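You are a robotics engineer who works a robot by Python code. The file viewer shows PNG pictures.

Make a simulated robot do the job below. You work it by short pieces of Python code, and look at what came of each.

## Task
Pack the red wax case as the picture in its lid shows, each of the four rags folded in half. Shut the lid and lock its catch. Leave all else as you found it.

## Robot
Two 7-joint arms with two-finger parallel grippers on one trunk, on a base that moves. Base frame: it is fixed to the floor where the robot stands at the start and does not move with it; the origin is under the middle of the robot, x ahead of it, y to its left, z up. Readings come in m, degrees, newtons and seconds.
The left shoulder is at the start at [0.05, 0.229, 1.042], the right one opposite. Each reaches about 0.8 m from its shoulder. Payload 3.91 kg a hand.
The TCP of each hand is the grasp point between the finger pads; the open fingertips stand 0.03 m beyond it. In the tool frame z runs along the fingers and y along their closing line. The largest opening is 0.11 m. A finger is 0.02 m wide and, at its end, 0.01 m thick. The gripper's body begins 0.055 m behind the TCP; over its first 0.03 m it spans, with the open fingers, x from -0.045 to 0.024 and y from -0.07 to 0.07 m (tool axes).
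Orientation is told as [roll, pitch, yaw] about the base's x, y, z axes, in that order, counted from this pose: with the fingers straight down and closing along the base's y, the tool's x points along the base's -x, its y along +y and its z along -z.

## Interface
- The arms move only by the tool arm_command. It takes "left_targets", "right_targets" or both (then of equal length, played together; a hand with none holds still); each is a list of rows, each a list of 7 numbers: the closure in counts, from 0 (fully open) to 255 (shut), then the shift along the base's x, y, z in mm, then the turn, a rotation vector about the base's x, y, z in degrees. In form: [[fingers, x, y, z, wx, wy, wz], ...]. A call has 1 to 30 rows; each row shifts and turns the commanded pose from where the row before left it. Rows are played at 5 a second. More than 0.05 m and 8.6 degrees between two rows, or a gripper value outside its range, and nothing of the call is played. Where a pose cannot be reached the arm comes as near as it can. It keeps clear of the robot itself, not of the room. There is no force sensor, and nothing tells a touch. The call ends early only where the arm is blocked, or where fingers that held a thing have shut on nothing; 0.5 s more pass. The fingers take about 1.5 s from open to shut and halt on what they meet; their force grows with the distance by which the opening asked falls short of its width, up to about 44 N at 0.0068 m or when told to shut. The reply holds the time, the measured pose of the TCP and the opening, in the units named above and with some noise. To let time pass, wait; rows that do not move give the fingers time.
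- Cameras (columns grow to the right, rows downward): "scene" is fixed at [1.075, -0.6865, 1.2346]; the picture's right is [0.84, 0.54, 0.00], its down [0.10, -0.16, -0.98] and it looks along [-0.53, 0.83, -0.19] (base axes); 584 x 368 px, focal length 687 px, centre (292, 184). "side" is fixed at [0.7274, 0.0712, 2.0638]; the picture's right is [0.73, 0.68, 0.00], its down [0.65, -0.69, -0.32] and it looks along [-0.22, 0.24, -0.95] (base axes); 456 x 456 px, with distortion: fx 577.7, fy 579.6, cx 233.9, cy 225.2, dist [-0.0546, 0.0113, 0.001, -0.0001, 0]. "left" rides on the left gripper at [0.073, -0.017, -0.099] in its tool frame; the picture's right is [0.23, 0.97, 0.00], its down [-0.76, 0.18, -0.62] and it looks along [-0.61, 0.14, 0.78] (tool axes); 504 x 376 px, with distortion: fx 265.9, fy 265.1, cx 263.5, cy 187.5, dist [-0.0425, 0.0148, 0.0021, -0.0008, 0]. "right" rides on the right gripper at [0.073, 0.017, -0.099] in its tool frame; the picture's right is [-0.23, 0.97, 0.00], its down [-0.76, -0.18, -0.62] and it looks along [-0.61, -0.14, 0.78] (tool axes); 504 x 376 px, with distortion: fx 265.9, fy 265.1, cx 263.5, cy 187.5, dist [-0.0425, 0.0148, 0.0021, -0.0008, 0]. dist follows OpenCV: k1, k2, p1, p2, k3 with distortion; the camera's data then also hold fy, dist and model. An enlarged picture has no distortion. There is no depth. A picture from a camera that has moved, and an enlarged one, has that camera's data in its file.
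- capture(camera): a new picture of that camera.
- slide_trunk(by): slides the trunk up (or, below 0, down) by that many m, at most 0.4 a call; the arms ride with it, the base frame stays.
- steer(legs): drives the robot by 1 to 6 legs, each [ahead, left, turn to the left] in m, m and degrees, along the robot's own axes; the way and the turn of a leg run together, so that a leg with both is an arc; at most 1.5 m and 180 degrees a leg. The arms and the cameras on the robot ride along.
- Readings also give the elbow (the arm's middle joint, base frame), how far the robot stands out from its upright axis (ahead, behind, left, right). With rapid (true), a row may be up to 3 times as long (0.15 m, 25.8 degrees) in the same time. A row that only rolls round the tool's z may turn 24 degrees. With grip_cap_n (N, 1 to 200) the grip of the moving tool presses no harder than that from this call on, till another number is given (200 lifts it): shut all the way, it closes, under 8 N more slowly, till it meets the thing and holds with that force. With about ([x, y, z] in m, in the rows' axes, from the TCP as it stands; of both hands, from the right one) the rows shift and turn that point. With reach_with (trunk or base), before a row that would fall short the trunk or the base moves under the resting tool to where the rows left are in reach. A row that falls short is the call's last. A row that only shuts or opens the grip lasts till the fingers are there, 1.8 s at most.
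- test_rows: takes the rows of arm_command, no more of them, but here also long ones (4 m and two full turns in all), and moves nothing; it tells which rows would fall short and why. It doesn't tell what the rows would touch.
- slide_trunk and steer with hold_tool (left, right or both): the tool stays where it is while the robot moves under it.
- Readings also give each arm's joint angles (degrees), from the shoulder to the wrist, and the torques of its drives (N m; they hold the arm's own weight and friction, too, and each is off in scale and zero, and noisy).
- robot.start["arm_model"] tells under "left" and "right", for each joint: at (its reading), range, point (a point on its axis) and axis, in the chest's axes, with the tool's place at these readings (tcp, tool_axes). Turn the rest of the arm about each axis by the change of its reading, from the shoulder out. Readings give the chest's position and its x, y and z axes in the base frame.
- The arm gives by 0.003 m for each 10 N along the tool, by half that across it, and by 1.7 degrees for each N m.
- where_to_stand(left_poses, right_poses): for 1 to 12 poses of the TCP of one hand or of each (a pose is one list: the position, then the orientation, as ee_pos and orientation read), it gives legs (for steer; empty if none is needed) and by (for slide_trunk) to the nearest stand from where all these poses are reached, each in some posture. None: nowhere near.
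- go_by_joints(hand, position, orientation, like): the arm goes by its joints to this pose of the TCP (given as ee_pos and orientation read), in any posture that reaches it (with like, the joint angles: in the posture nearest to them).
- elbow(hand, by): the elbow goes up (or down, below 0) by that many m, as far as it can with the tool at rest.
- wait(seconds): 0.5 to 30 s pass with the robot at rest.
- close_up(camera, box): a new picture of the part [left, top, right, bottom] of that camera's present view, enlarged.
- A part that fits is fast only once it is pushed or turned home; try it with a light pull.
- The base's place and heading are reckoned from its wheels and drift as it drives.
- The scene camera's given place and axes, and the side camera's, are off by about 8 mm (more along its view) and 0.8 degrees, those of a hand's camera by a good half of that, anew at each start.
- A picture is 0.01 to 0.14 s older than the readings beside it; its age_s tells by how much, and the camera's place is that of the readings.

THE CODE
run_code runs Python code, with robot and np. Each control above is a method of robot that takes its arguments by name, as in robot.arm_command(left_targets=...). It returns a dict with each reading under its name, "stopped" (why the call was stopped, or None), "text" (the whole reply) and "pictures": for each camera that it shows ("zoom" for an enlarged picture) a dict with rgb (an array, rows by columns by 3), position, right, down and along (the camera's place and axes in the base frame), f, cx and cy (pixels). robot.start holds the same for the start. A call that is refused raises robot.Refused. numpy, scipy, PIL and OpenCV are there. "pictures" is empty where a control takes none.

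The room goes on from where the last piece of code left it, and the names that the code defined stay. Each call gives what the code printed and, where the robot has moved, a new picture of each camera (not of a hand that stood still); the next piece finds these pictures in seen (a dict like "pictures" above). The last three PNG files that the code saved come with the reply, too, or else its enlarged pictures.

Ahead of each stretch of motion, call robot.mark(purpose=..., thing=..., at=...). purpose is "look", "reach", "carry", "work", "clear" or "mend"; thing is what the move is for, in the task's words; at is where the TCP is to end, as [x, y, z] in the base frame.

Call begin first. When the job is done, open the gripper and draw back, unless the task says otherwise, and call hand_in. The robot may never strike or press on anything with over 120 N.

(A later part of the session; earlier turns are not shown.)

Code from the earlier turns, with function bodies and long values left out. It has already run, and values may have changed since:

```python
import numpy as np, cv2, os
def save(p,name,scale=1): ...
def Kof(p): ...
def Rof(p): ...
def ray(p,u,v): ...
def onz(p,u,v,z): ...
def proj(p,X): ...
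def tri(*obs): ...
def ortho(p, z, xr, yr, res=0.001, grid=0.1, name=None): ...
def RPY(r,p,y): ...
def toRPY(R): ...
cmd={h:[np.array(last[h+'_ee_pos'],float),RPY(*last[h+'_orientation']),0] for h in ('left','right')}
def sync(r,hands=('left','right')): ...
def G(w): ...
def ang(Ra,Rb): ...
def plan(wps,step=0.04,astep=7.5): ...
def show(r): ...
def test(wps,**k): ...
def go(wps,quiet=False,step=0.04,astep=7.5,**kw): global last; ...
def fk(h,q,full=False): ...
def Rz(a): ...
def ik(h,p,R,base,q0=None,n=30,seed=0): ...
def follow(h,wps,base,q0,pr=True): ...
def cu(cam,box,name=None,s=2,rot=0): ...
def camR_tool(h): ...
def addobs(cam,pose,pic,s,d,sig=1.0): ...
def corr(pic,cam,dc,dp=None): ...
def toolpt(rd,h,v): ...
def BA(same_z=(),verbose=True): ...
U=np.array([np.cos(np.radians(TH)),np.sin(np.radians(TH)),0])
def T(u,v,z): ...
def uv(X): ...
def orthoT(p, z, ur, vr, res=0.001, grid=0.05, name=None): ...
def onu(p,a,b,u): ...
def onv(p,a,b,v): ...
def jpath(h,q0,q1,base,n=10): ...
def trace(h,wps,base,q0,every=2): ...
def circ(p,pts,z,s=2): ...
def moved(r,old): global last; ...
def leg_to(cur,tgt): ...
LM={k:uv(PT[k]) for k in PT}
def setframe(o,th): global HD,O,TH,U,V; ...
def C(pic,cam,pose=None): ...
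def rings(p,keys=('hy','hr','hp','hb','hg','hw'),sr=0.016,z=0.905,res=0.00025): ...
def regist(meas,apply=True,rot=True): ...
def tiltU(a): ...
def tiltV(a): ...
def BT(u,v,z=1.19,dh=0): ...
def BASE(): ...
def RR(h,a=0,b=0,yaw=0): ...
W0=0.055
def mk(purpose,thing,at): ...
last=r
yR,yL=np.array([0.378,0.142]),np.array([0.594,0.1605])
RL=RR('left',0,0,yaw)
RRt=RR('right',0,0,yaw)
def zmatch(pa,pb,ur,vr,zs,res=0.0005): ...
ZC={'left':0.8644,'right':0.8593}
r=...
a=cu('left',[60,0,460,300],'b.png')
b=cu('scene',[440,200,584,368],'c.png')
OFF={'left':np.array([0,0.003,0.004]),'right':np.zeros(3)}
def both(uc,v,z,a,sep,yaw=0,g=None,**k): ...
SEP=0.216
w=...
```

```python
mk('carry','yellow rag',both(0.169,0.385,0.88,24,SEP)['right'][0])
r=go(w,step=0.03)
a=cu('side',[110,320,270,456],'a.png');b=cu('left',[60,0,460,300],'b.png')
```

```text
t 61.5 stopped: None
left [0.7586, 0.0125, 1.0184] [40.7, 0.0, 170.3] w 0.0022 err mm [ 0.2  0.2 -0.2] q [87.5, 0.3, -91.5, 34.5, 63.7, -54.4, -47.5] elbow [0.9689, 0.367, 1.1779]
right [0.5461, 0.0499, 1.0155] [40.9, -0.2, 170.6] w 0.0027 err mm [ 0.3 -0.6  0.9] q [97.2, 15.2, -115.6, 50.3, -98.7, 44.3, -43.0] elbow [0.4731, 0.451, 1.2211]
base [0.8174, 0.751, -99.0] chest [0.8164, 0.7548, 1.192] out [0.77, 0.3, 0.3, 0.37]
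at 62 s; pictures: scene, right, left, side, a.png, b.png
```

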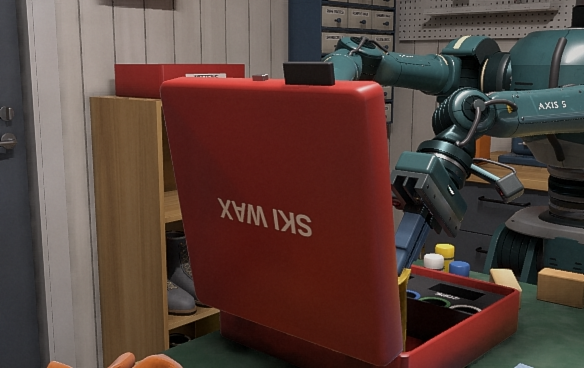

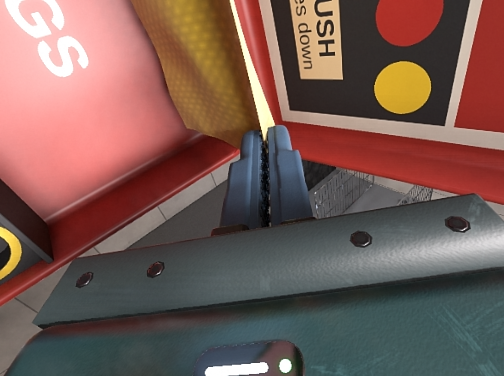

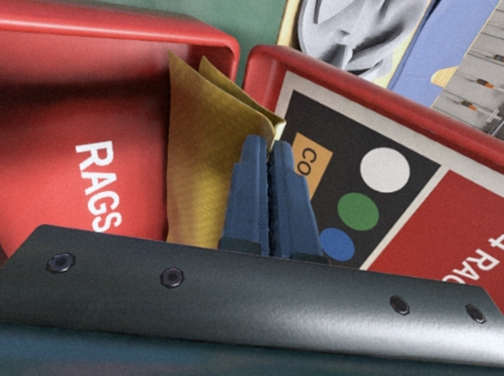

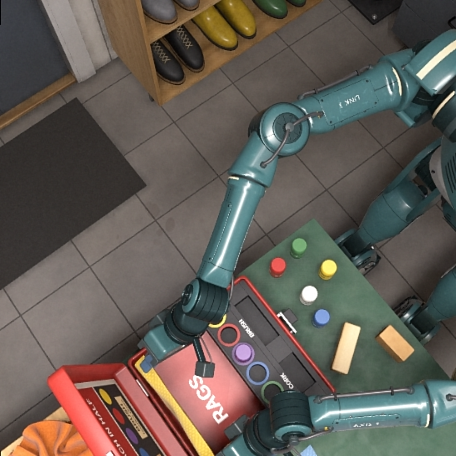

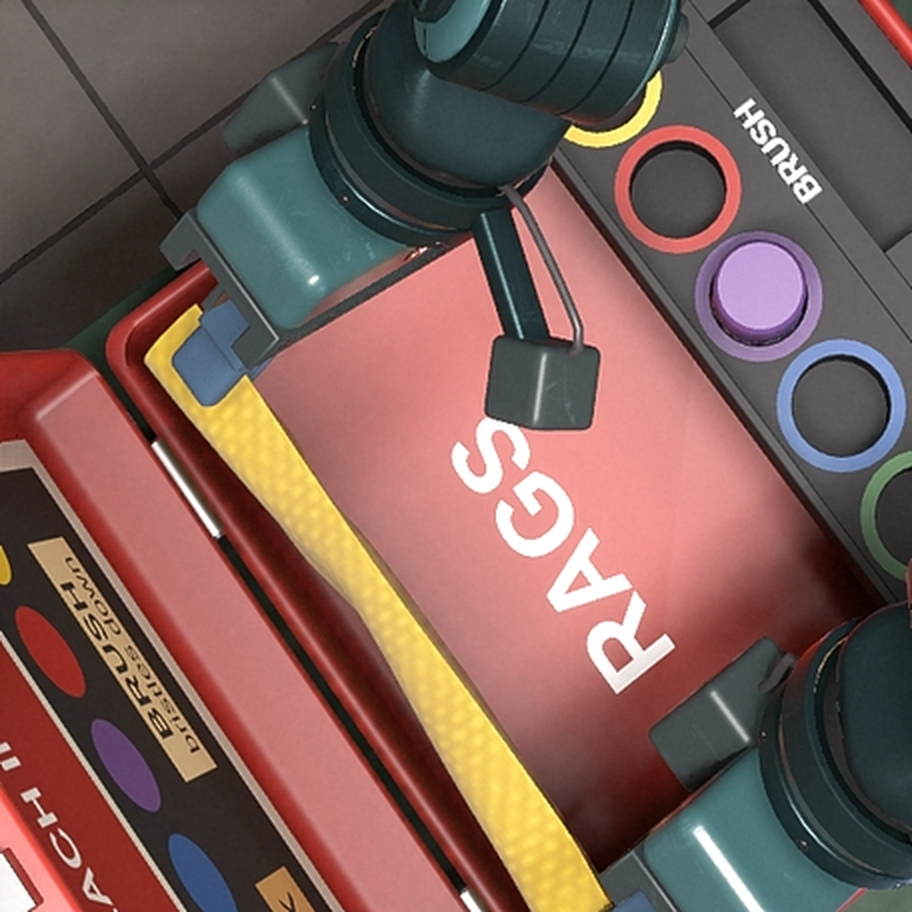

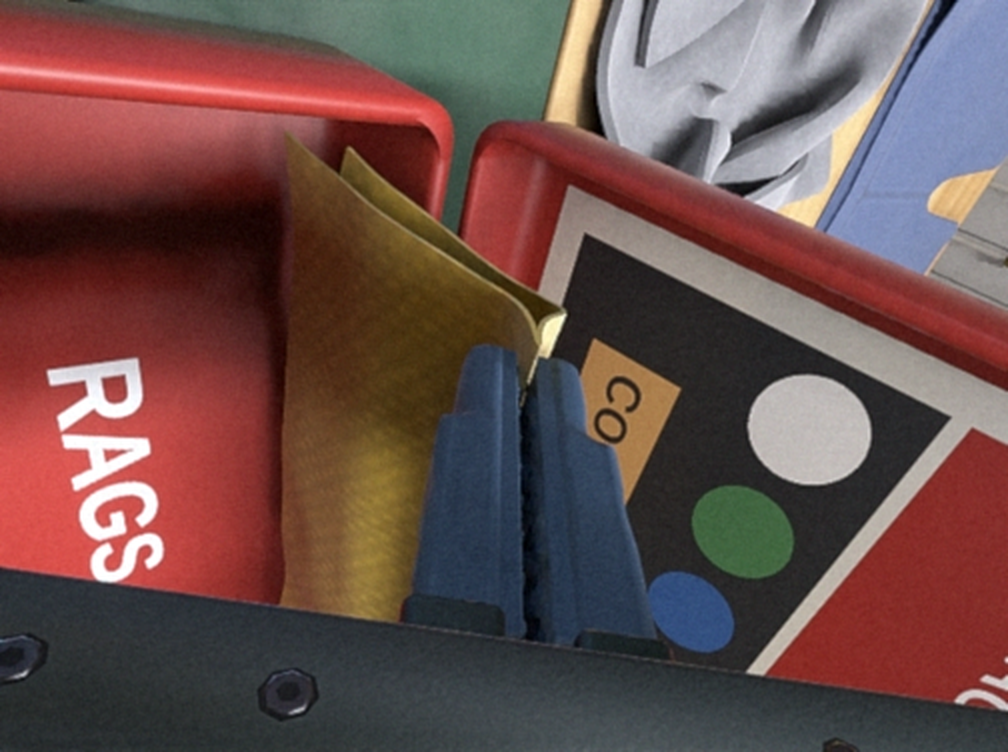

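```python
lb_=C(b,'left')
print(onu(lb_,287/2,130/2,0.305),onu(lb_,349/2,146/2,0.288),onu(lb_,565/2,313/2,0.293))
print('rim corner',uv(onz(lb_,432/2,122/2,0.924)),'rim',uv(onz(lb_,100/2,88/2,0.924)))
print('R letter',[ (uv(x[0]),x[1]) for x in [tri((lb_,50/2,372/2),(C(a,'side'),674/2,648/2)),tri((lb_,138/2,360/2),(C(a,'side'),617/2,692/2))]])
rb_=C(seen['right'],'right'); print(onu(rb_,187,127,0.05),onu(rb_,163,80,0.09),onu(rb_,130,5,0.13))
orthoT(C(a,'side'),0.98,(0.0,0.33),(0.35,0.55),res=0.0004,grid=0.02,name='a.png');
```

```text
[0.305  0.4599 0.9109] [0.288  0.506  0.8625] [0.293  0.4847 0.9936]
rim corner [0.3124 0.494  0.924 ] rim [0.3141 0.4161 0.924 ]
R letter [(array([0.2199, 0.4072, 0.8661]), [0.003, 0.003]), (array([0.219 , 0.4324, 0.8649]), [0.0028, 0.0028])]
[0.05   0.4665 0.8905] [0.09   0.4663 0.8839] [0.13   0.3597 1.2146]
at 62 s; pictures: a.png
```

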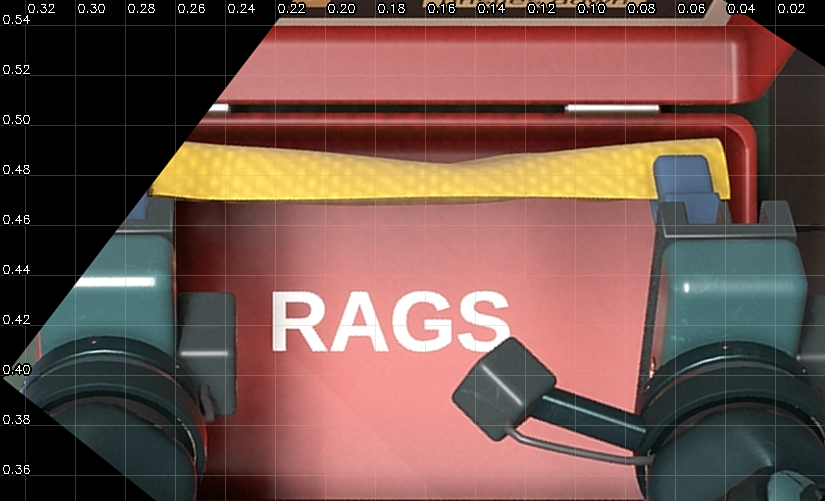

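```python
def lay(uc,sep,dz=0,dv=0):
    return [both(uc,0.490+dv,0.983+dz,45,sep,step=0.015),both(uc,0.460+dv,0.954+dz,40,sep,step=0.015),both(uc,0.428+dv,0.927+dz,33,sep,step=0.015),both(uc,0.400+dv,0.901+dz,25,sep,step=0.015),both(uc,0.383+dv,0.884+dz,19,sep,step=0.012)]
w=lay(0.169,SEP); test(w)
trace('left',w,BASE(),last['left_joint angles'],3)
```

```text
{'left': 13, 'right': 13} every row is in reach
0 tcp [0.277 0.464 1.013] wrist [0.277 0.334 1.152] elb [0.43 0.07 1.17] cam [0.367 0.395 1.087] [ 87.   0. -93.  35.  61. -52. -45.] 23.4 0.0
3 tcp [0.277 0.453 0.99 ] wrist [0.277 0.327 1.132] elb [0.44 0.07 1.16] cam [0.367 0.387 1.065] [ 85.   2. -94.  39.  60. -52. -42.] 25.1 0.0
6 tcp [0.277 0.424 0.964] wrist [0.277 0.314 1.119] elb [0.45 0.07 1.16] cam [0.367 0.367 1.046] [ 84.   5. -94.  45.  62. -57. -41.] 28.0 0.0
9 tcp [0.277 0.398 0.94 ] wrist [0.277 0.31  1.108] elb [0.46 0.07 1.15] cam [0.367 0.352 1.029] [ 82.   6. -93.  47.  67. -62. -43.] 28.7 0.0
12 tcp [0.277 0.376 0.916] wrist [0.277 0.314 1.096] elb [0.45 0.07 1.14] cam [0.367 0.344 1.011] [ 80.   4. -91.  43.  72. -67. -47.] 27.2 0.0
at 64 s; pictures: scene, side
```

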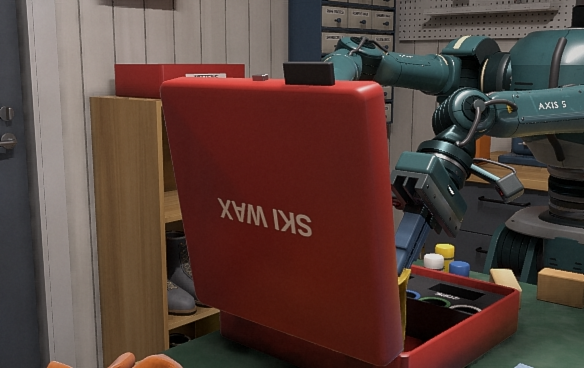

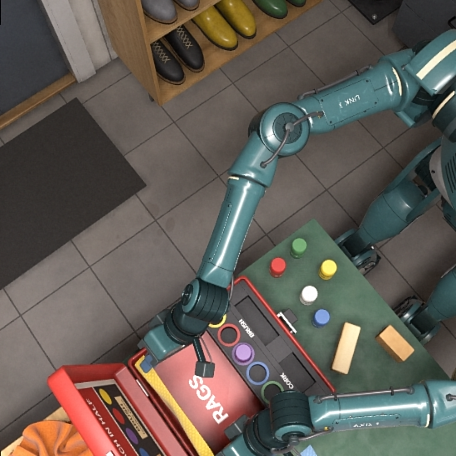

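```python
r=go(w[:3])
a=cu('side',[110,320,270,456],'a.png');b=cu('left',[60,0,460,300],'b.png')
```

```text
t 66.1 stopped: None
left [0.7657, 0.0523, 0.9563] [33.1, -0.1, 170.4] w 0.0022 err mm [ 0.7 -0.1  0.1] q [82.7, 5.0, -91.7, 44.9, 62.7, -58.7, -42.5] elbow [0.995, 0.3649, 1.1521]
right [0.5528, 0.0906, 0.9533] [33.1, 0.0, 170.6] w 0.0027 err mm [ 0.4 -0.1  1.1] q [94.2, 18.1, -117.0, 57.8, -98.7, 46.3, -39.5] elbow [0.4579, 0.456, 1.205]
base [0.8174, 0.7511, -99.0] chest [0.8165, 0.7547, 1.192] out [0.73, 0.3, 0.3, 0.38]
at 66 s; pictures: scene, right, left, side, a.png, b.png
```

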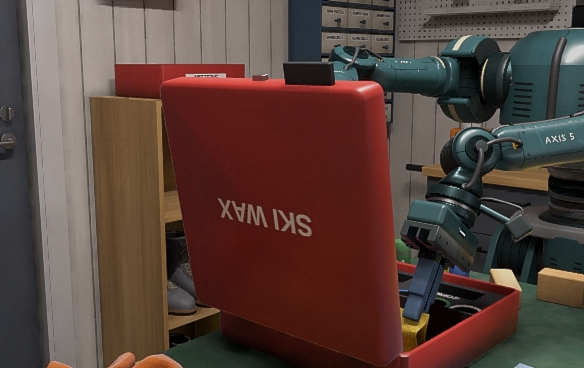

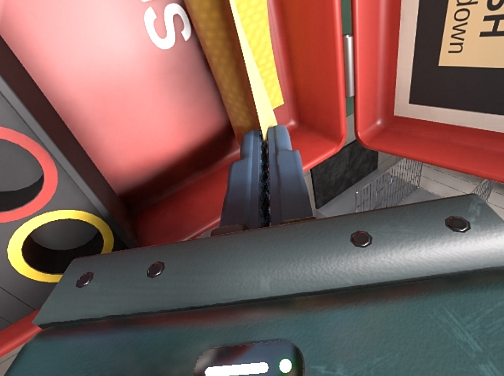

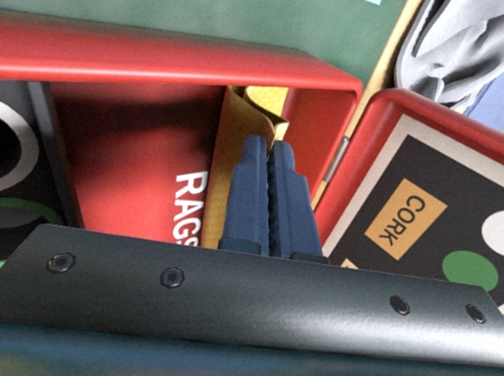

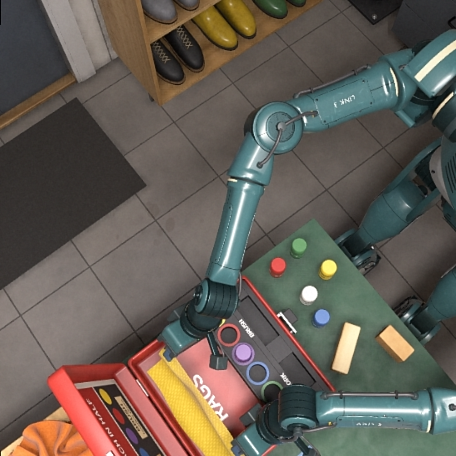

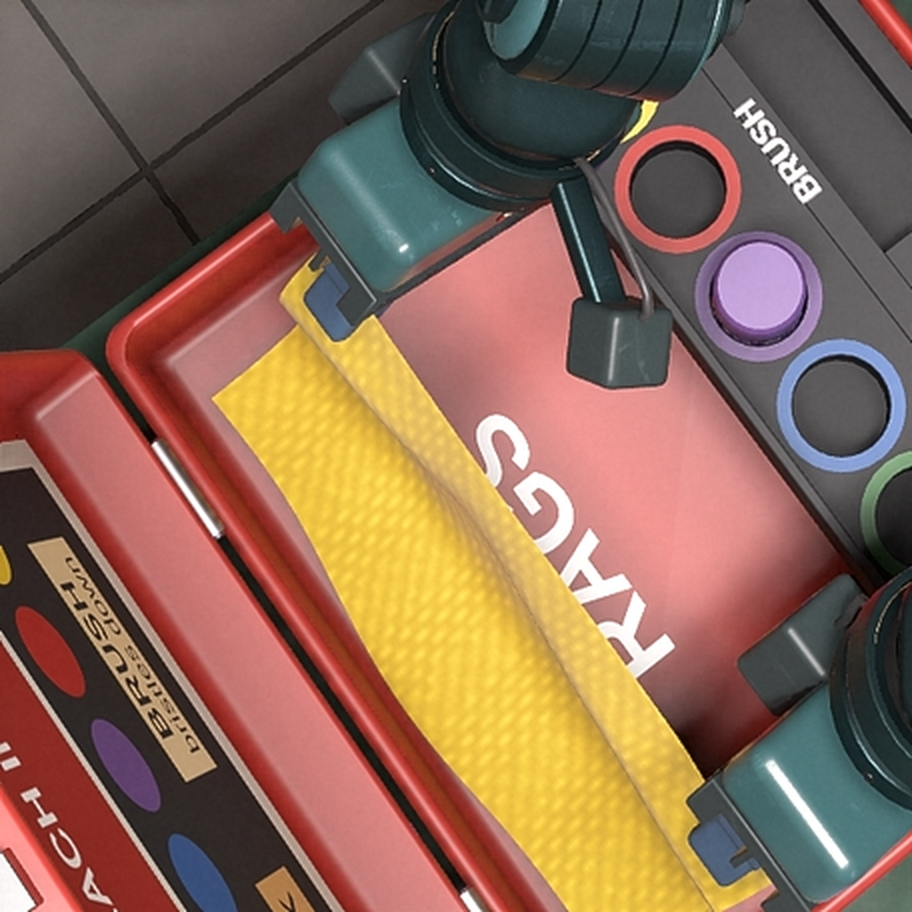

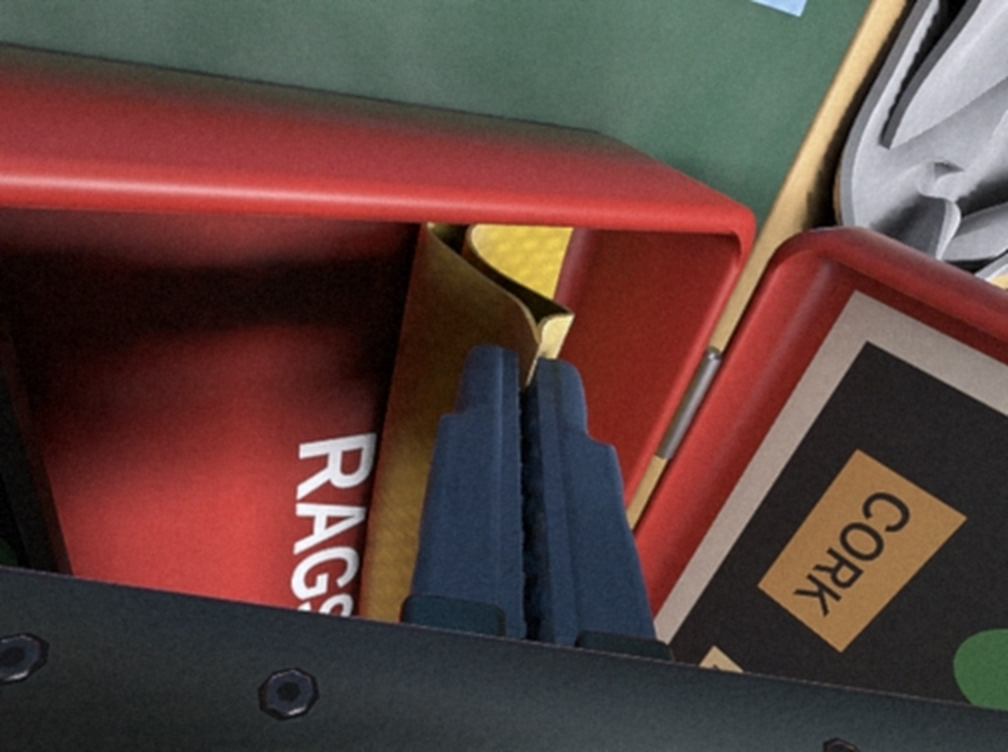

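```python
orthoT(C(a,'side'),0.866,(0.0,0.33),(0.3,0.55),res=0.0004,grid=0.02,name='a.png')
r=go(w[3:])
a=cu('side',[110,320,270,456]);b=cu('left',[60,0,460,300],'b.png')
orthoT(C(a,'side'),0.866,(0.0,0.33),(0.3,0.55),res=0.0004,grid=0.02,name='c.png');
```

```text
t 67.7 stopped: None
left [0.7716, 0.0907, 0.9168] [19.2, 0.0, 170.4] w 0.0022 err mm [0.3 0.4 0.4] q [80.6, 3.5, -91.2, 41.6, 72.5, -66.9, -48.8] elbow [0.9871, 0.3679, 1.141]
right [0.559, 0.1282, 0.9136] [19.2, -0.2, 170.7] w 0.0027 err mm [ 0.3 -0.4  1.2] q [90.6, 17.4, -114.3, 54.9, -88.6, 55.8, -48.5] elbow [0.4621, 0.454, 1.1871]
base [0.8174, 0.7511, -99.0] chest [0.8163, 0.7548, 1.1922] out [0.7, 0.3, 0.3, 0.38]
at 68 s; pictures: scene, right, left, side, a.png, b.png, c.png
```

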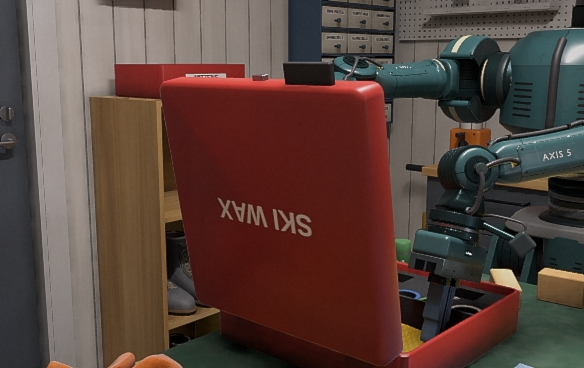

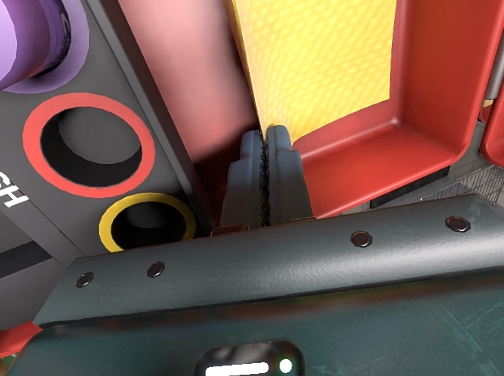

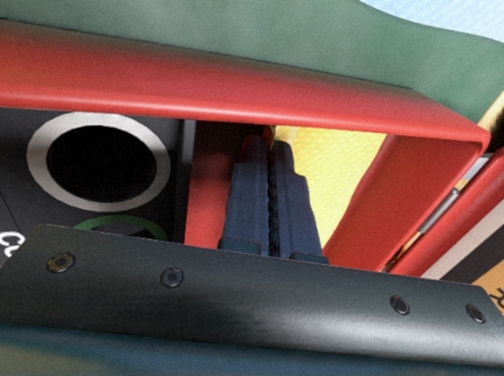

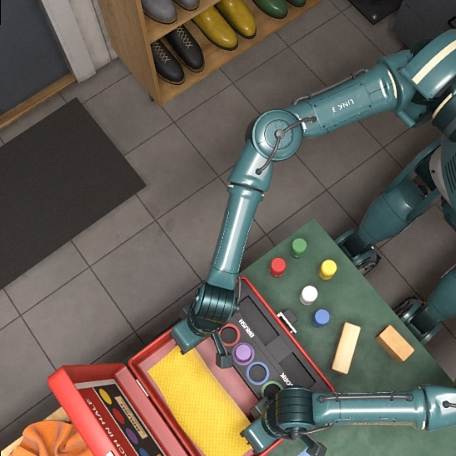

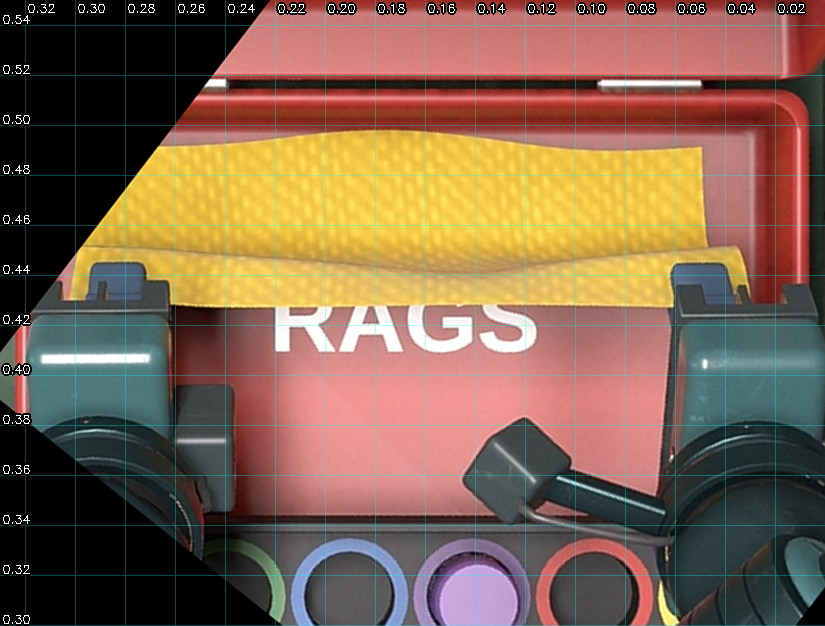

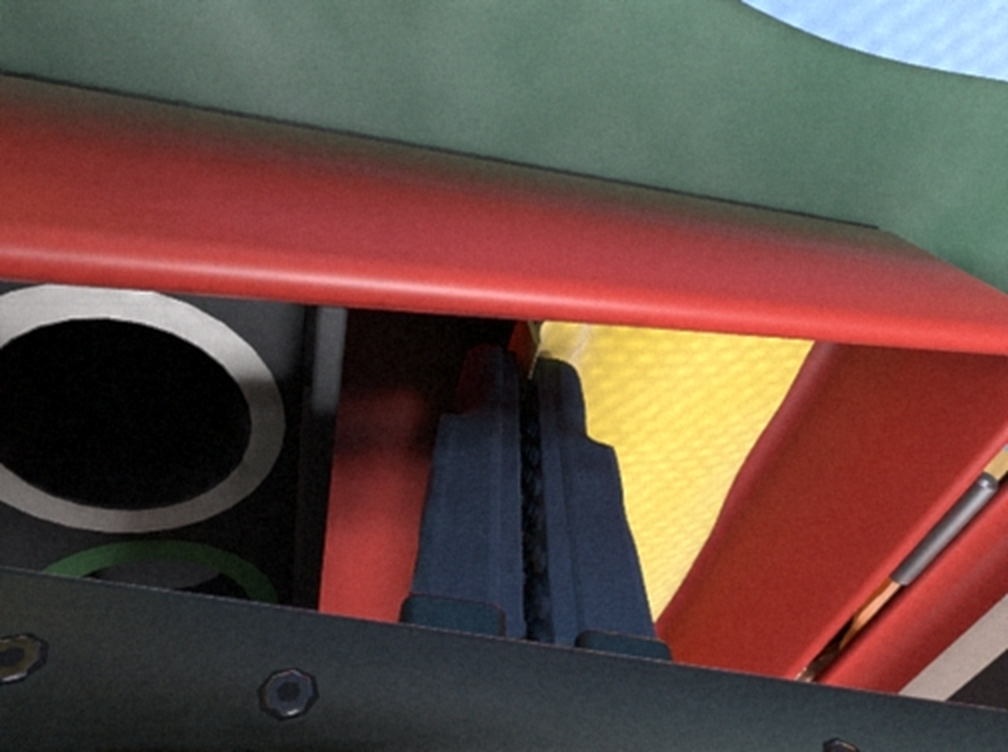

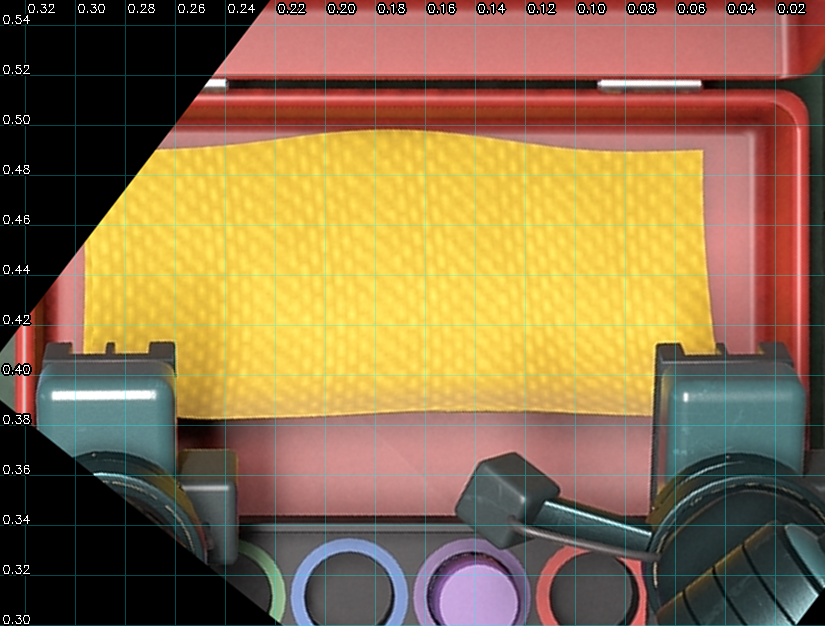

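```python
mk('clear','yellow rag',both(0.169,0.35,1.0,19,SEP)['right'][0])
r=go([dict(left=(None,None,G(0.018)),right=(None,None,G(0.018))),both(0.169,0.374,0.92,19,SEP,step=0.015),both(0.175,0.33,1.0,12,SEP,g=G(0.04))],grip_cap_n=200)
a=cu('side',[110,320,270,456]);b=cu('left',[60,0,460,300],'b.png')
orthoT(C(a,'side'),0.866,(0.0,0.33),(0.3,0.55),res=0.0004,grid=0.02,name='c.png');
```

```text
t 70.0 stopped: None
left [0.7866, 0.1382, 1.0342] [12.0, -0.2, 170.6] w 0.0403 err mm [1.3 0.  0.9] q [91.2, 11.8, -86.6, 59.4, 80.5, -85.4, -42.9] elbow [1.0311, 0.3601, 1.2011]
right [0.5729, 0.1765, 1.0312] [12.1, -0.3, 170.7] w 0.0398 err mm [0.2 0.1 1.9] q [104.9, 23.2, -112.1, 69.1, -79.9, 71.7, -45.7] elbow [0.4349, 0.4761, 1.261]
base [0.8174, 0.751, -99.0] chest [0.8165, 0.7547, 1.1927] out [0.66, 0.3, 0.34, 0.41]
at 70 s; pictures: scene, right, left, side, b.png, c.png
```

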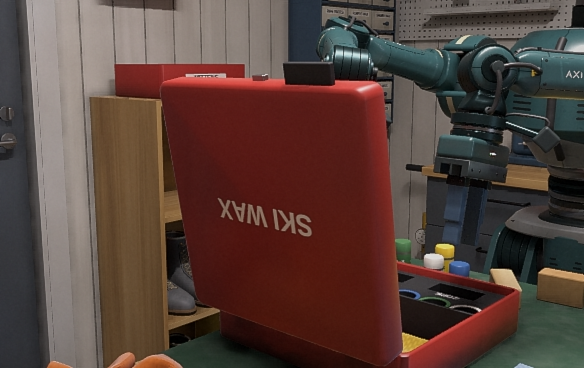

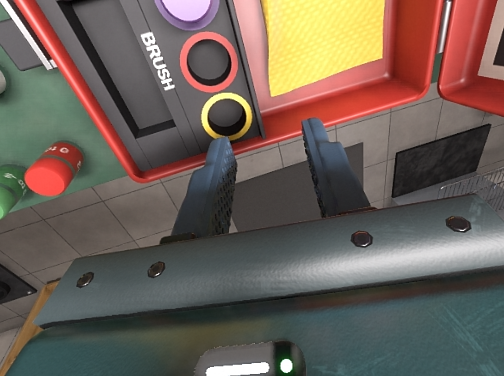

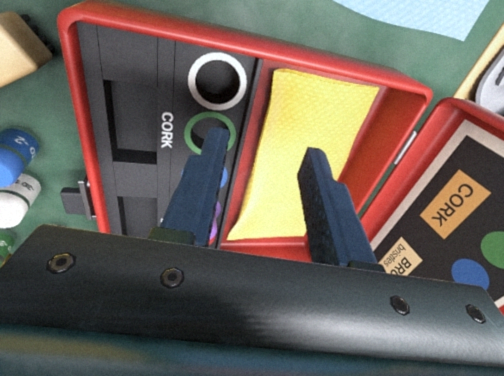

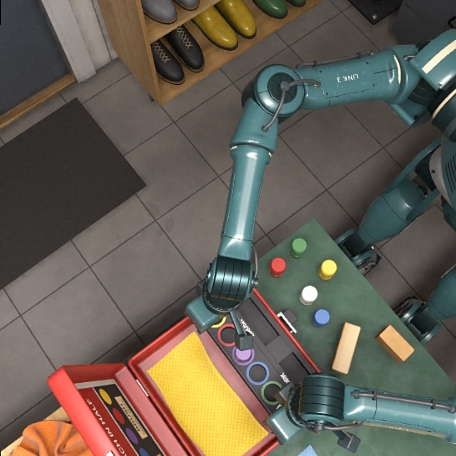

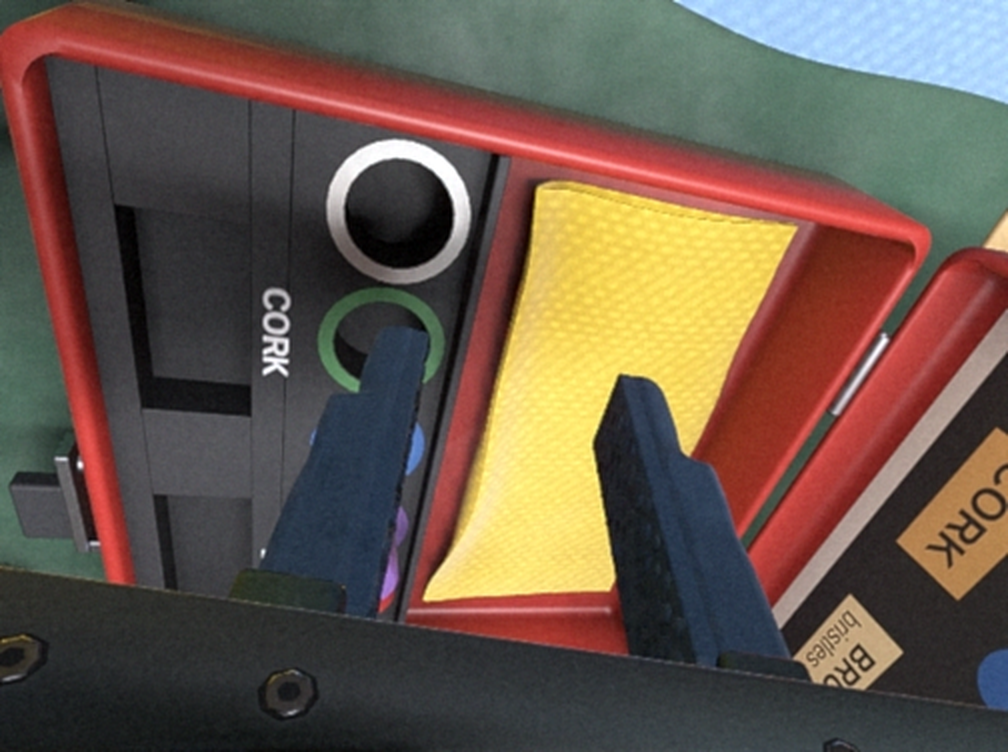

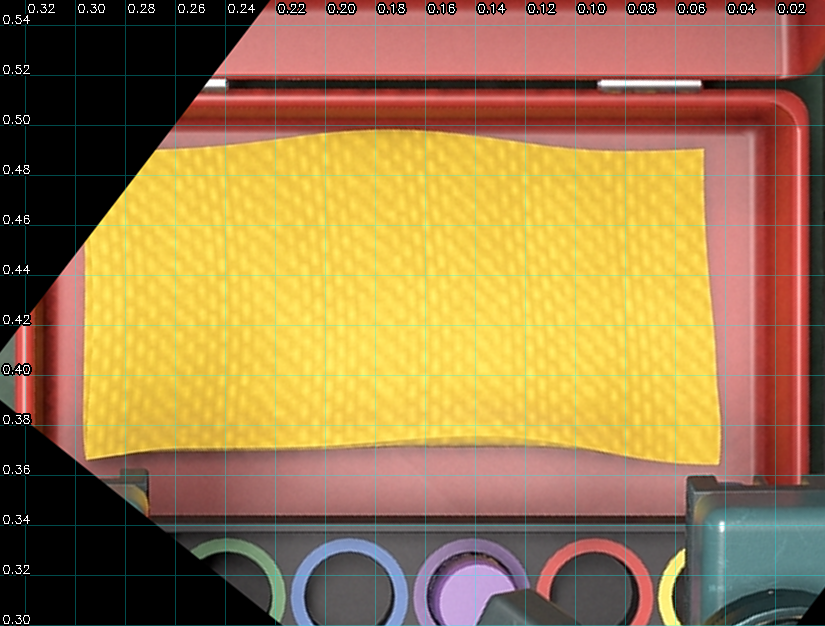

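```python
def drive(u,v):
    global last
    cur=last['robot x, y, heading']; p=T(u,v,0); leg=leg_to(cur,(p[0],p[1],cur[2])); print('leg',leg)
    r=robot.steer(legs=[leg]); last=r; sync(r); print('stopped:',r['stopped'],'robot at',uv([*r['robot x, y, heading'][:2],0]),r['robot x, y, heading'],'t',r['time_s']); return r
wR,wL=np.array([0.662,0.149]),np.array([0.874,0.148])
mk('reach','white rag',T(*wR,0.886))
drive(0.56,-0.30)
w=[dict(left=(T(*wL,0.995),RR('left'),G(W0)),right=(T(*wR,0.99),RR('right'),G(W0)))]
test(w); r=go(w)
def look(zl,zr,ul,ur,vr,name='a.png',res=0.0005):
    PL=robot.capture(camera='left')['pictures']['left'];PR=robot.capture(camera='right')['pictures']['right']
    a=orthoT(C(PL,'left'),zl,ul,vr,res=res,grid=0.02);b=orthoT(C(PR,'right'),zr,ur,vr,res=res,grid=0.02)
    save(np.hstack([a,b]),name); return PL,PR
PL,PR=look(ZC['left'],ZC['right'],(0.62,0.94),(0.58,0.76),(-0.02,0.34))
```

```text
leg [-0.0145, 0.3455, 0.0]
stopped: None robot at [ 0.5475 -0.3082  0.    ] [1.1499, 0.7214, -99.2] t 73.8
{'left': 8, 'right': 8} every row is in reach
t 75.8 stopped: None
left [1.3972, 0.2187, 0.9953] [0.0, 0.0, 170.4] w 0.0553 err mm [-0.3  0.6  0.3] q [85.4, 62.7, -85.5, 101.6, 88.1, -90.9, -51.9] elbow [1.6061, 0.4349, 1.1811]
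right [1.1887, 0.2517, 0.99] [0.3, 0.1, 170.8] w 0.0548 err mm [0.5 0.  0. ] q [100.4, -8.7, -107.2, 67.5, -73.1, 76.9, -17.0] elbow [0.9339, 0.4002, 1.2418]
base [1.1501, 0.7214, -99.2] chest [1.1493, 0.7195, 1.1926] out [0.51, 0.3, 0.56, 0.3]
at 76 s; pictures: scene, right, left, side, a.png
```

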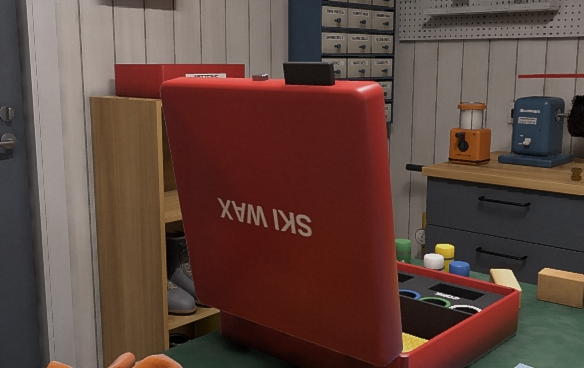

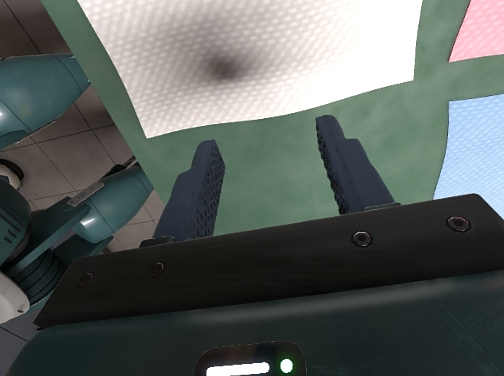

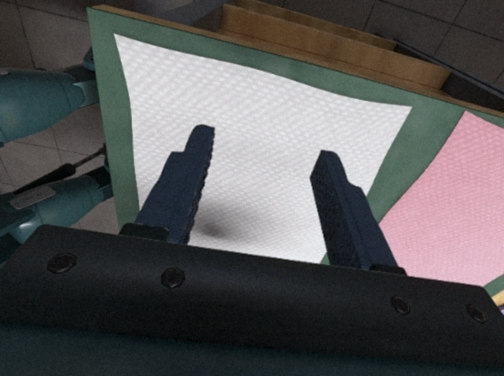

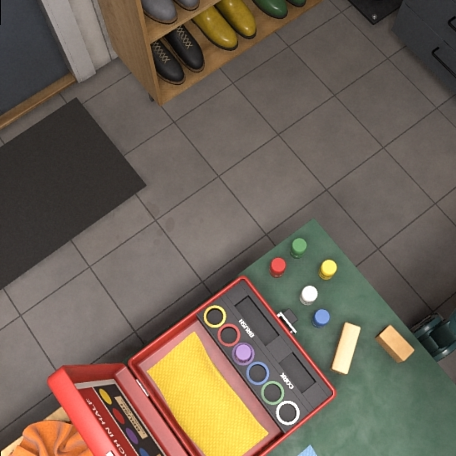

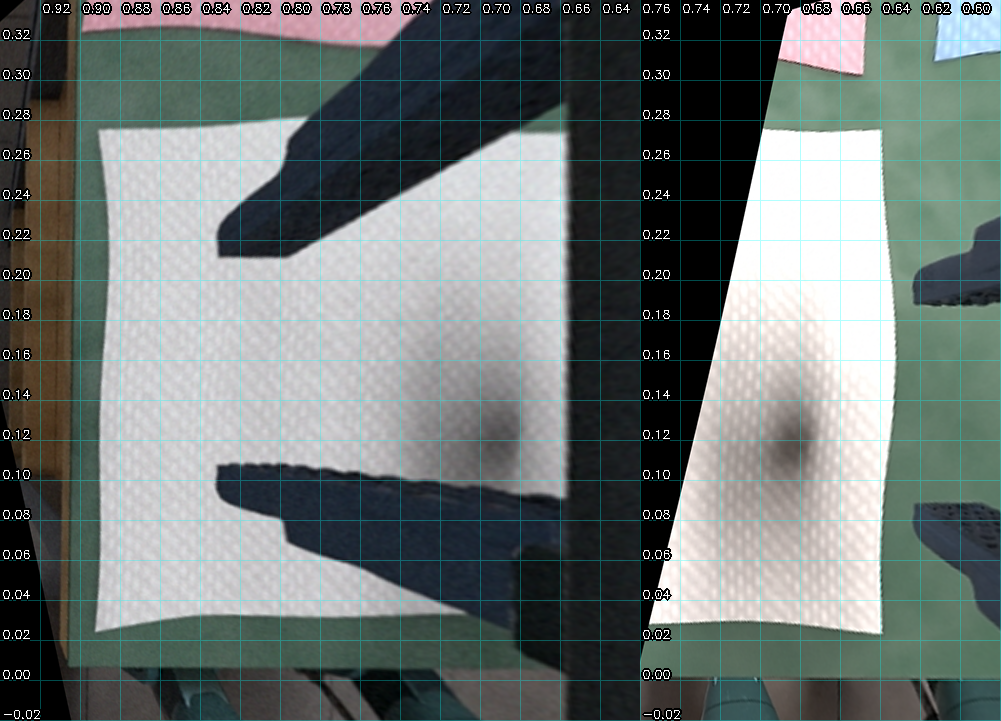

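```python
def pinch(name,qR,qL,yaw=0,zl=None,zr=None):
    zl=zl or ZC['left']+0.0265; zr=zr or ZC['right']+0.0275
    R=RR('left',0,0,yaw)
    mk('reach',name,T(*qR,zr))
    go([dict(left=(T(*qL,zl+0.012),R,G(W0)),right=(T(*qR,zr+0.012),R,G(W0)),step=0.025),dict(left=(T(*qL,zl),R,None),right=(T(*qR,zr),R,None),step=0.006)])
    mk('work',name,T(*qR,zr))
    r=go([dict(left=(None,None,255),right=(None,None,255))]); return r
wR,wL=np.array([0.654,0.150]),np.array([0.870,0.152])
r=pinch('white rag',wR,wL)
PL,PR=look(ZC['left'],ZC['right'],(0.78,0.94),(0.58,0.76),(-0.02,0.32),res=0.0004)
```

```text
t 77.4 stopped: None
left [1.3934, 0.2152, 0.8926] [0.1, 0.1, 170.3] w 0.0553 err mm [0.5 0.4 1.7] q [75.5, 59.4, -90.9, 96.9, 80.9, -77.7, -52.3] elbow [1.595, 0.427, 1.1498]
right [1.1807, 0.2522, 0.8888] [0.3, 0.1, 170.9] w 0.0548 err mm [0.6 0.2 2. ] q [89.9, -9.9, -113.9, 64.4, -79.5, 68.4, -17.5] elbow [0.9389, 0.3959, 1.185]
base [1.1501, 0.7214, -99.2] chest [1.1494, 0.7201, 1.1937] out [0.51, 0.3, 0.55, 0.3]
t 79.2 stopped: None
left [1.3928, 0.2158, 0.8925] [-0.2, 0.0, 170.8] w 0.0022 err mm [-0.1  1.   1.6] q [75.4, 59.4, -90.8, 96.8, 81.1, -77.8, -51.9] elbow [1.5947, 0.4269, 1.149]
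right [1.1811, 0.2516, 0.8887] [0.1, 0.2, 170.6] w 0.0022 err mm [ 1.  -0.4  1.9] q [89.8, -10.0, -113.8, 64.1, -79.4, 68.5, -17.5] elbow [0.939, 0.396, 1.1842]
base [1.1501, 0.7214, -99.2] chest [1.1493, 0.72, 1.1935] out [0.51, 0.3, 0.55, 0.3]
at 79 s; pictures: scene, right, left, side, a.png
```

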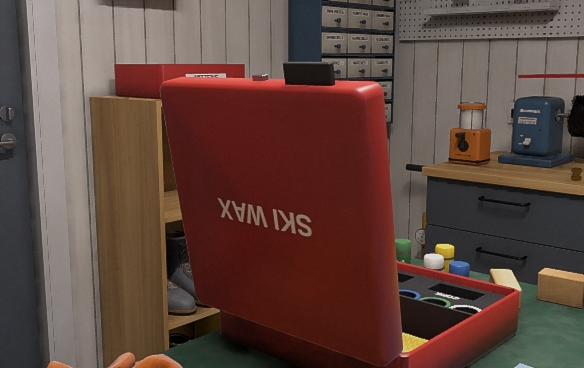

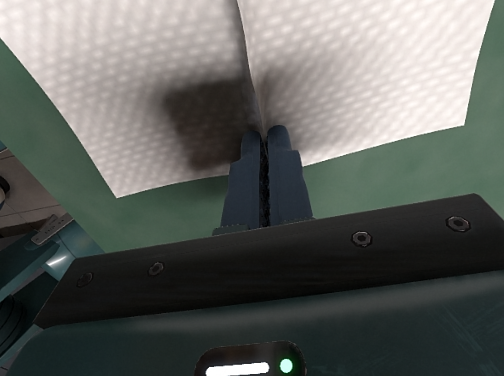

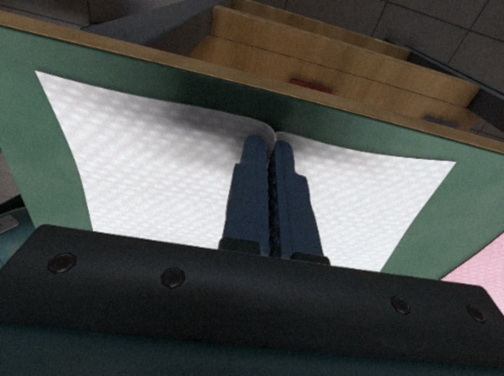

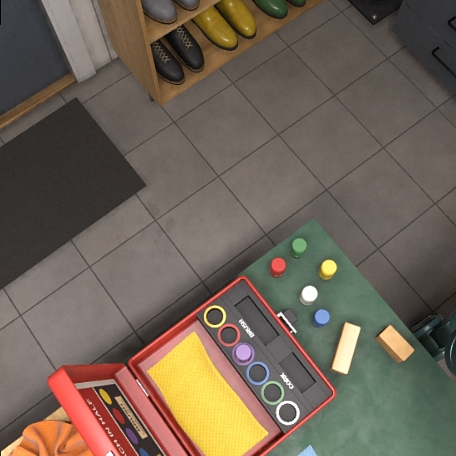

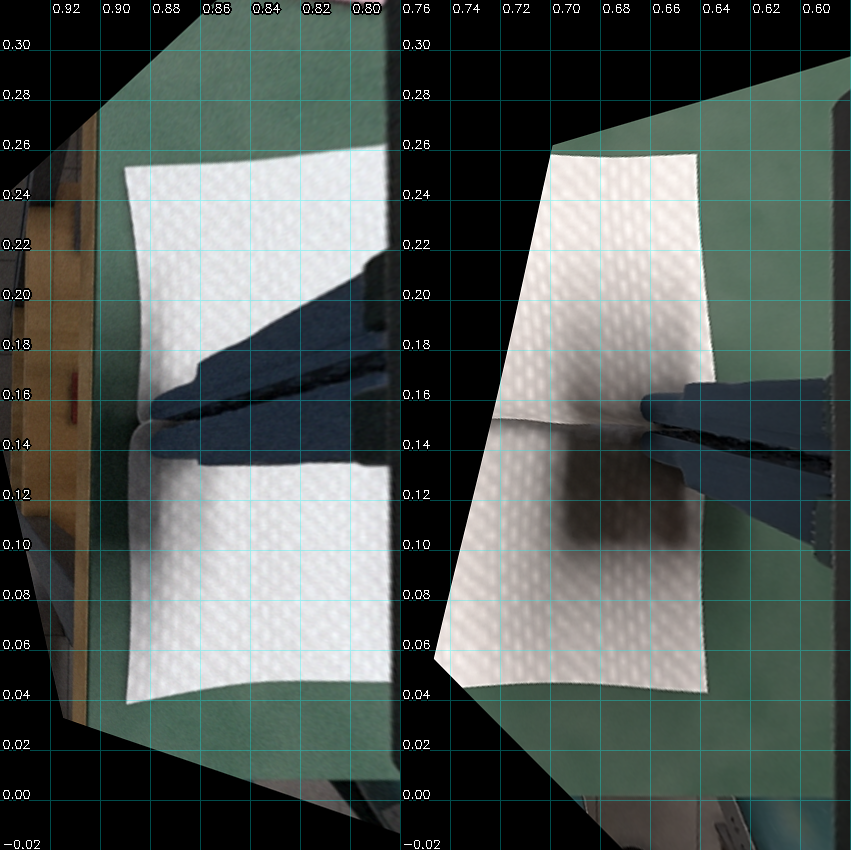

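```python
def lift(name,qR,qL,sep):
    uc=(qR[0]+qL[0])/2; v=(qR[1]+qL[1])/2
    mk('work',name,T(*qR,1.04))
    return go([dict(left=(T(*qL,0.93),None,None),right=(T(*qR,0.925),None,None),step=0.02),dict(left=(T(*qL,1.03),None,None),right=(T(*qR,1.025),None,None),step=0.03),both(uc,v+0.02,1.062,10,sep,step=0.03)])
SEP=0.216
lift('white rag',wR,wL,SEP)
mk('carry','white rag',both(0.169,0.378,0.888,19,SEP)['right'][0])
drive(0.21,-0.288)
print(uv(cmd['left'][0]),uv(cmd['right'][0]))
```

```text
t 81.5 stopped: None
left [1.3908, 0.1989, 1.0958] [9.8, 0.1, 170.5] w 0.0022 err mm [0.6 0.7 0.3] q [94.8, 62.2, -79.6, 102.1, 88.9, -96.3, -51.0] elbow [1.605, 0.4339, 1.2097]
right [1.1782, 0.2367, 1.0924] [9.8, 0.3, 170.6] w 0.0022 err mm [0.6 0.3 0.9] q [112.3, -5.9, -103.1, 71.1, -73.3, 80.6, -15.3] elbow [0.922, 0.4161, 1.305]
base [1.1501, 0.7214, -99.2] chest [1.1496, 0.7193, 1.1926] out [0.52, 0.3, 0.56, 0.3]
leg [0.019, -0.3378, 0.0]
stopped: None robot at [ 0.2111 -0.2851  0.    ] [0.8142, 0.7536, -98.9] t 85.4
[0.5349 0.1891 1.0959] [0.3193 0.187  1.0915]
at 86 s; pictures: scene, right, left, side
```

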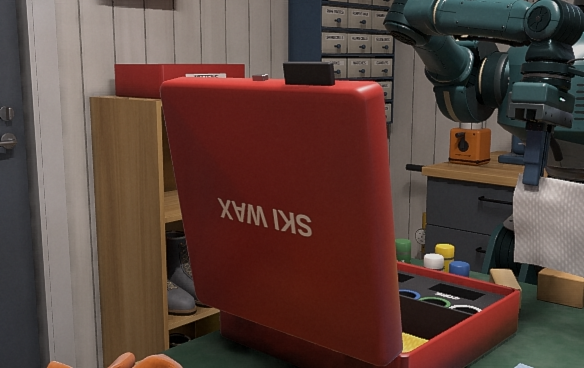

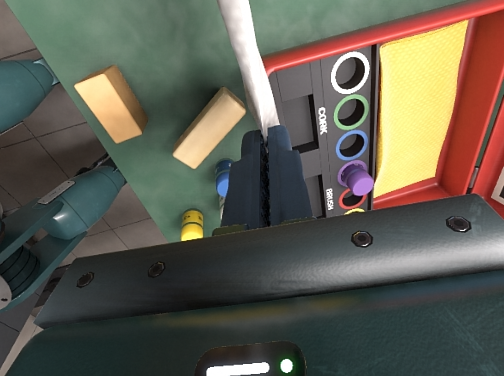

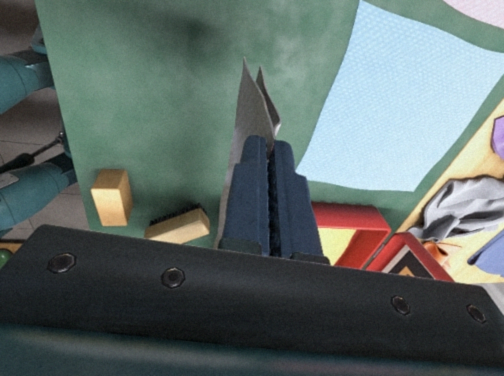

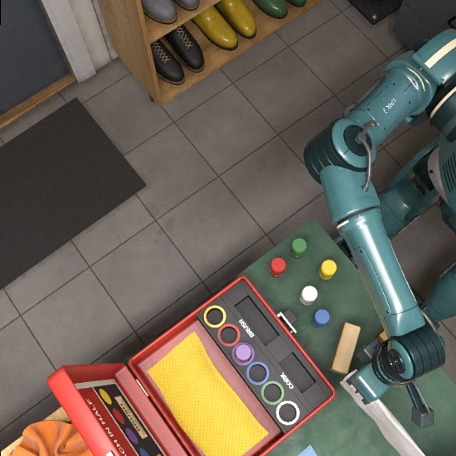

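```python
def regrings(keys=('hb','hg','hw'),cam='right',box=None,apply=True,sr=0.014):
    p=C(robot.capture(camera=cam)['pictures'][cam],cam)
    P=proj(p,[T(*LM[k]) for k in keys]); c=P.mean(0); hw=max(np.ptp(P[:,0])/2,np.ptp(P[:,1])/2*504/376)+45; hh=hw*376/504
    box=[int(max(0,c[0]-hw)),int(max(0,c[1]-hh)),int(min(504,c[0]+hw)),int(min(376,c[1]+hh))]
    z=C(cu(cam,box),cam); rr=rings(z,keys,sr=sr); print({k:(np.round((v[0]-LM[k][:2])*1000,1),round(v[1],2)) for k,v in rr.items()})
    good=[(v[0],LM[k]) for k,v in rr.items() if v[1]>0.7]
    if apply and good: regist(good,rot=False)
regrings()
def into(sep,dz,dv,uc=0.169):
    return [both(0.24,0.35,1.07,31,sep,step=0.03),both(uc+0.003,0.44+dv,1.055,40,sep,step=0.03),both(uc,0.480+dv,1.005+dz,44,sep,step=0.025)]+lay(uc,sep,dz,dv)
w=into(SEP,0.004,-0.005); test(w)
```

```text
{'hb': (array([ 2.3, -4.5]), 0.94), 'hg': (array([ 2., -4.]), 0.91), 'hw': (array([ 1.7, -3.5]), 0.95)}
frame [ 0.562   0.5104 -9.3955] was [0.5594 0.5068] -9.395539900643236 res mm [-0.3 -0.5  0.   0.   0.3  0.5]
{'left': 28, 'right': 28} every row is in reach
at 86 s; pictures: scene, side, 135_zoom.png
```

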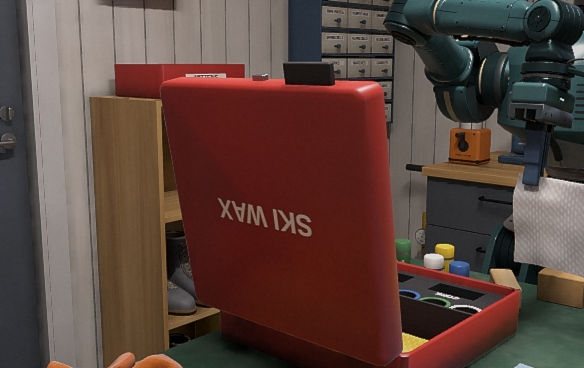

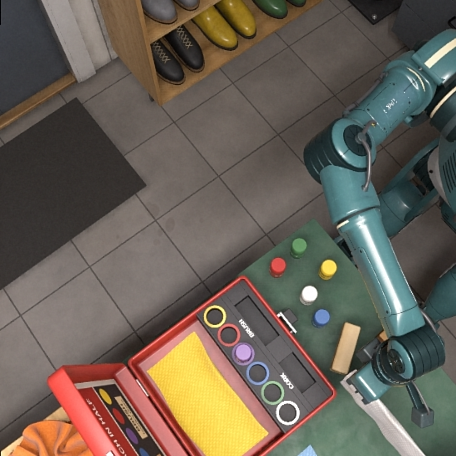

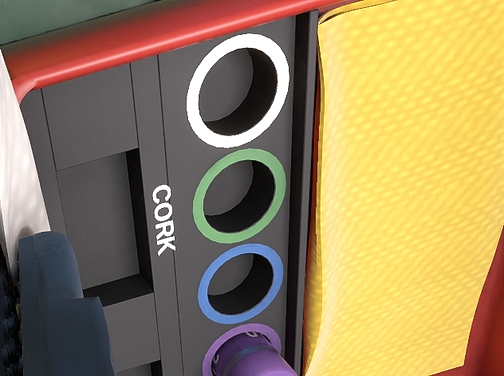

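```python
w=into(SEP,0.004,0.0)
r=go(w[:4],quiet=True); print(r['stopped'])
b0=cu('left',[60,0,460,300],'a.png')
r=go(w[4:])
a=cu('side',[110,320,270,456]);b=cu('left',[60,0,460,300],'b.png')
orthoT(C(a,'side'),0.87,(0.0,0.33),(0.3,0.55),res=0.0004,grid=0.02,name='c.png');
```

```text
None
t 93.9 stopped: None
left [0.7727, 0.0949, 0.9204] [19.1, 0.1, 170.7] w 0.0022 err mm [-1.2  0.9  0. ] q [78.7, 5.4, -85.6, 45.7, 66.7, -70.1, -47.2] elbow [0.9951, 0.366, 1.132]
right [0.5614, 0.1335, 0.9161] [19.1, 0.1, 170.7] w 0.0022 err mm [ 0.1  1.3 -0.3] q [91.7, 18.2, -115.1, 58.0, -88.8, 55.6, -46.4] elbow [0.4551, 0.4549, 1.192]
base [0.814, 0.7537, -98.9] chest [0.8141, 0.7533, 1.1918] out [0.69, 0.3, 0.31, 0.38]
at 94 s; pictures: scene, right, left, side, a.png, b.png, c.png
```

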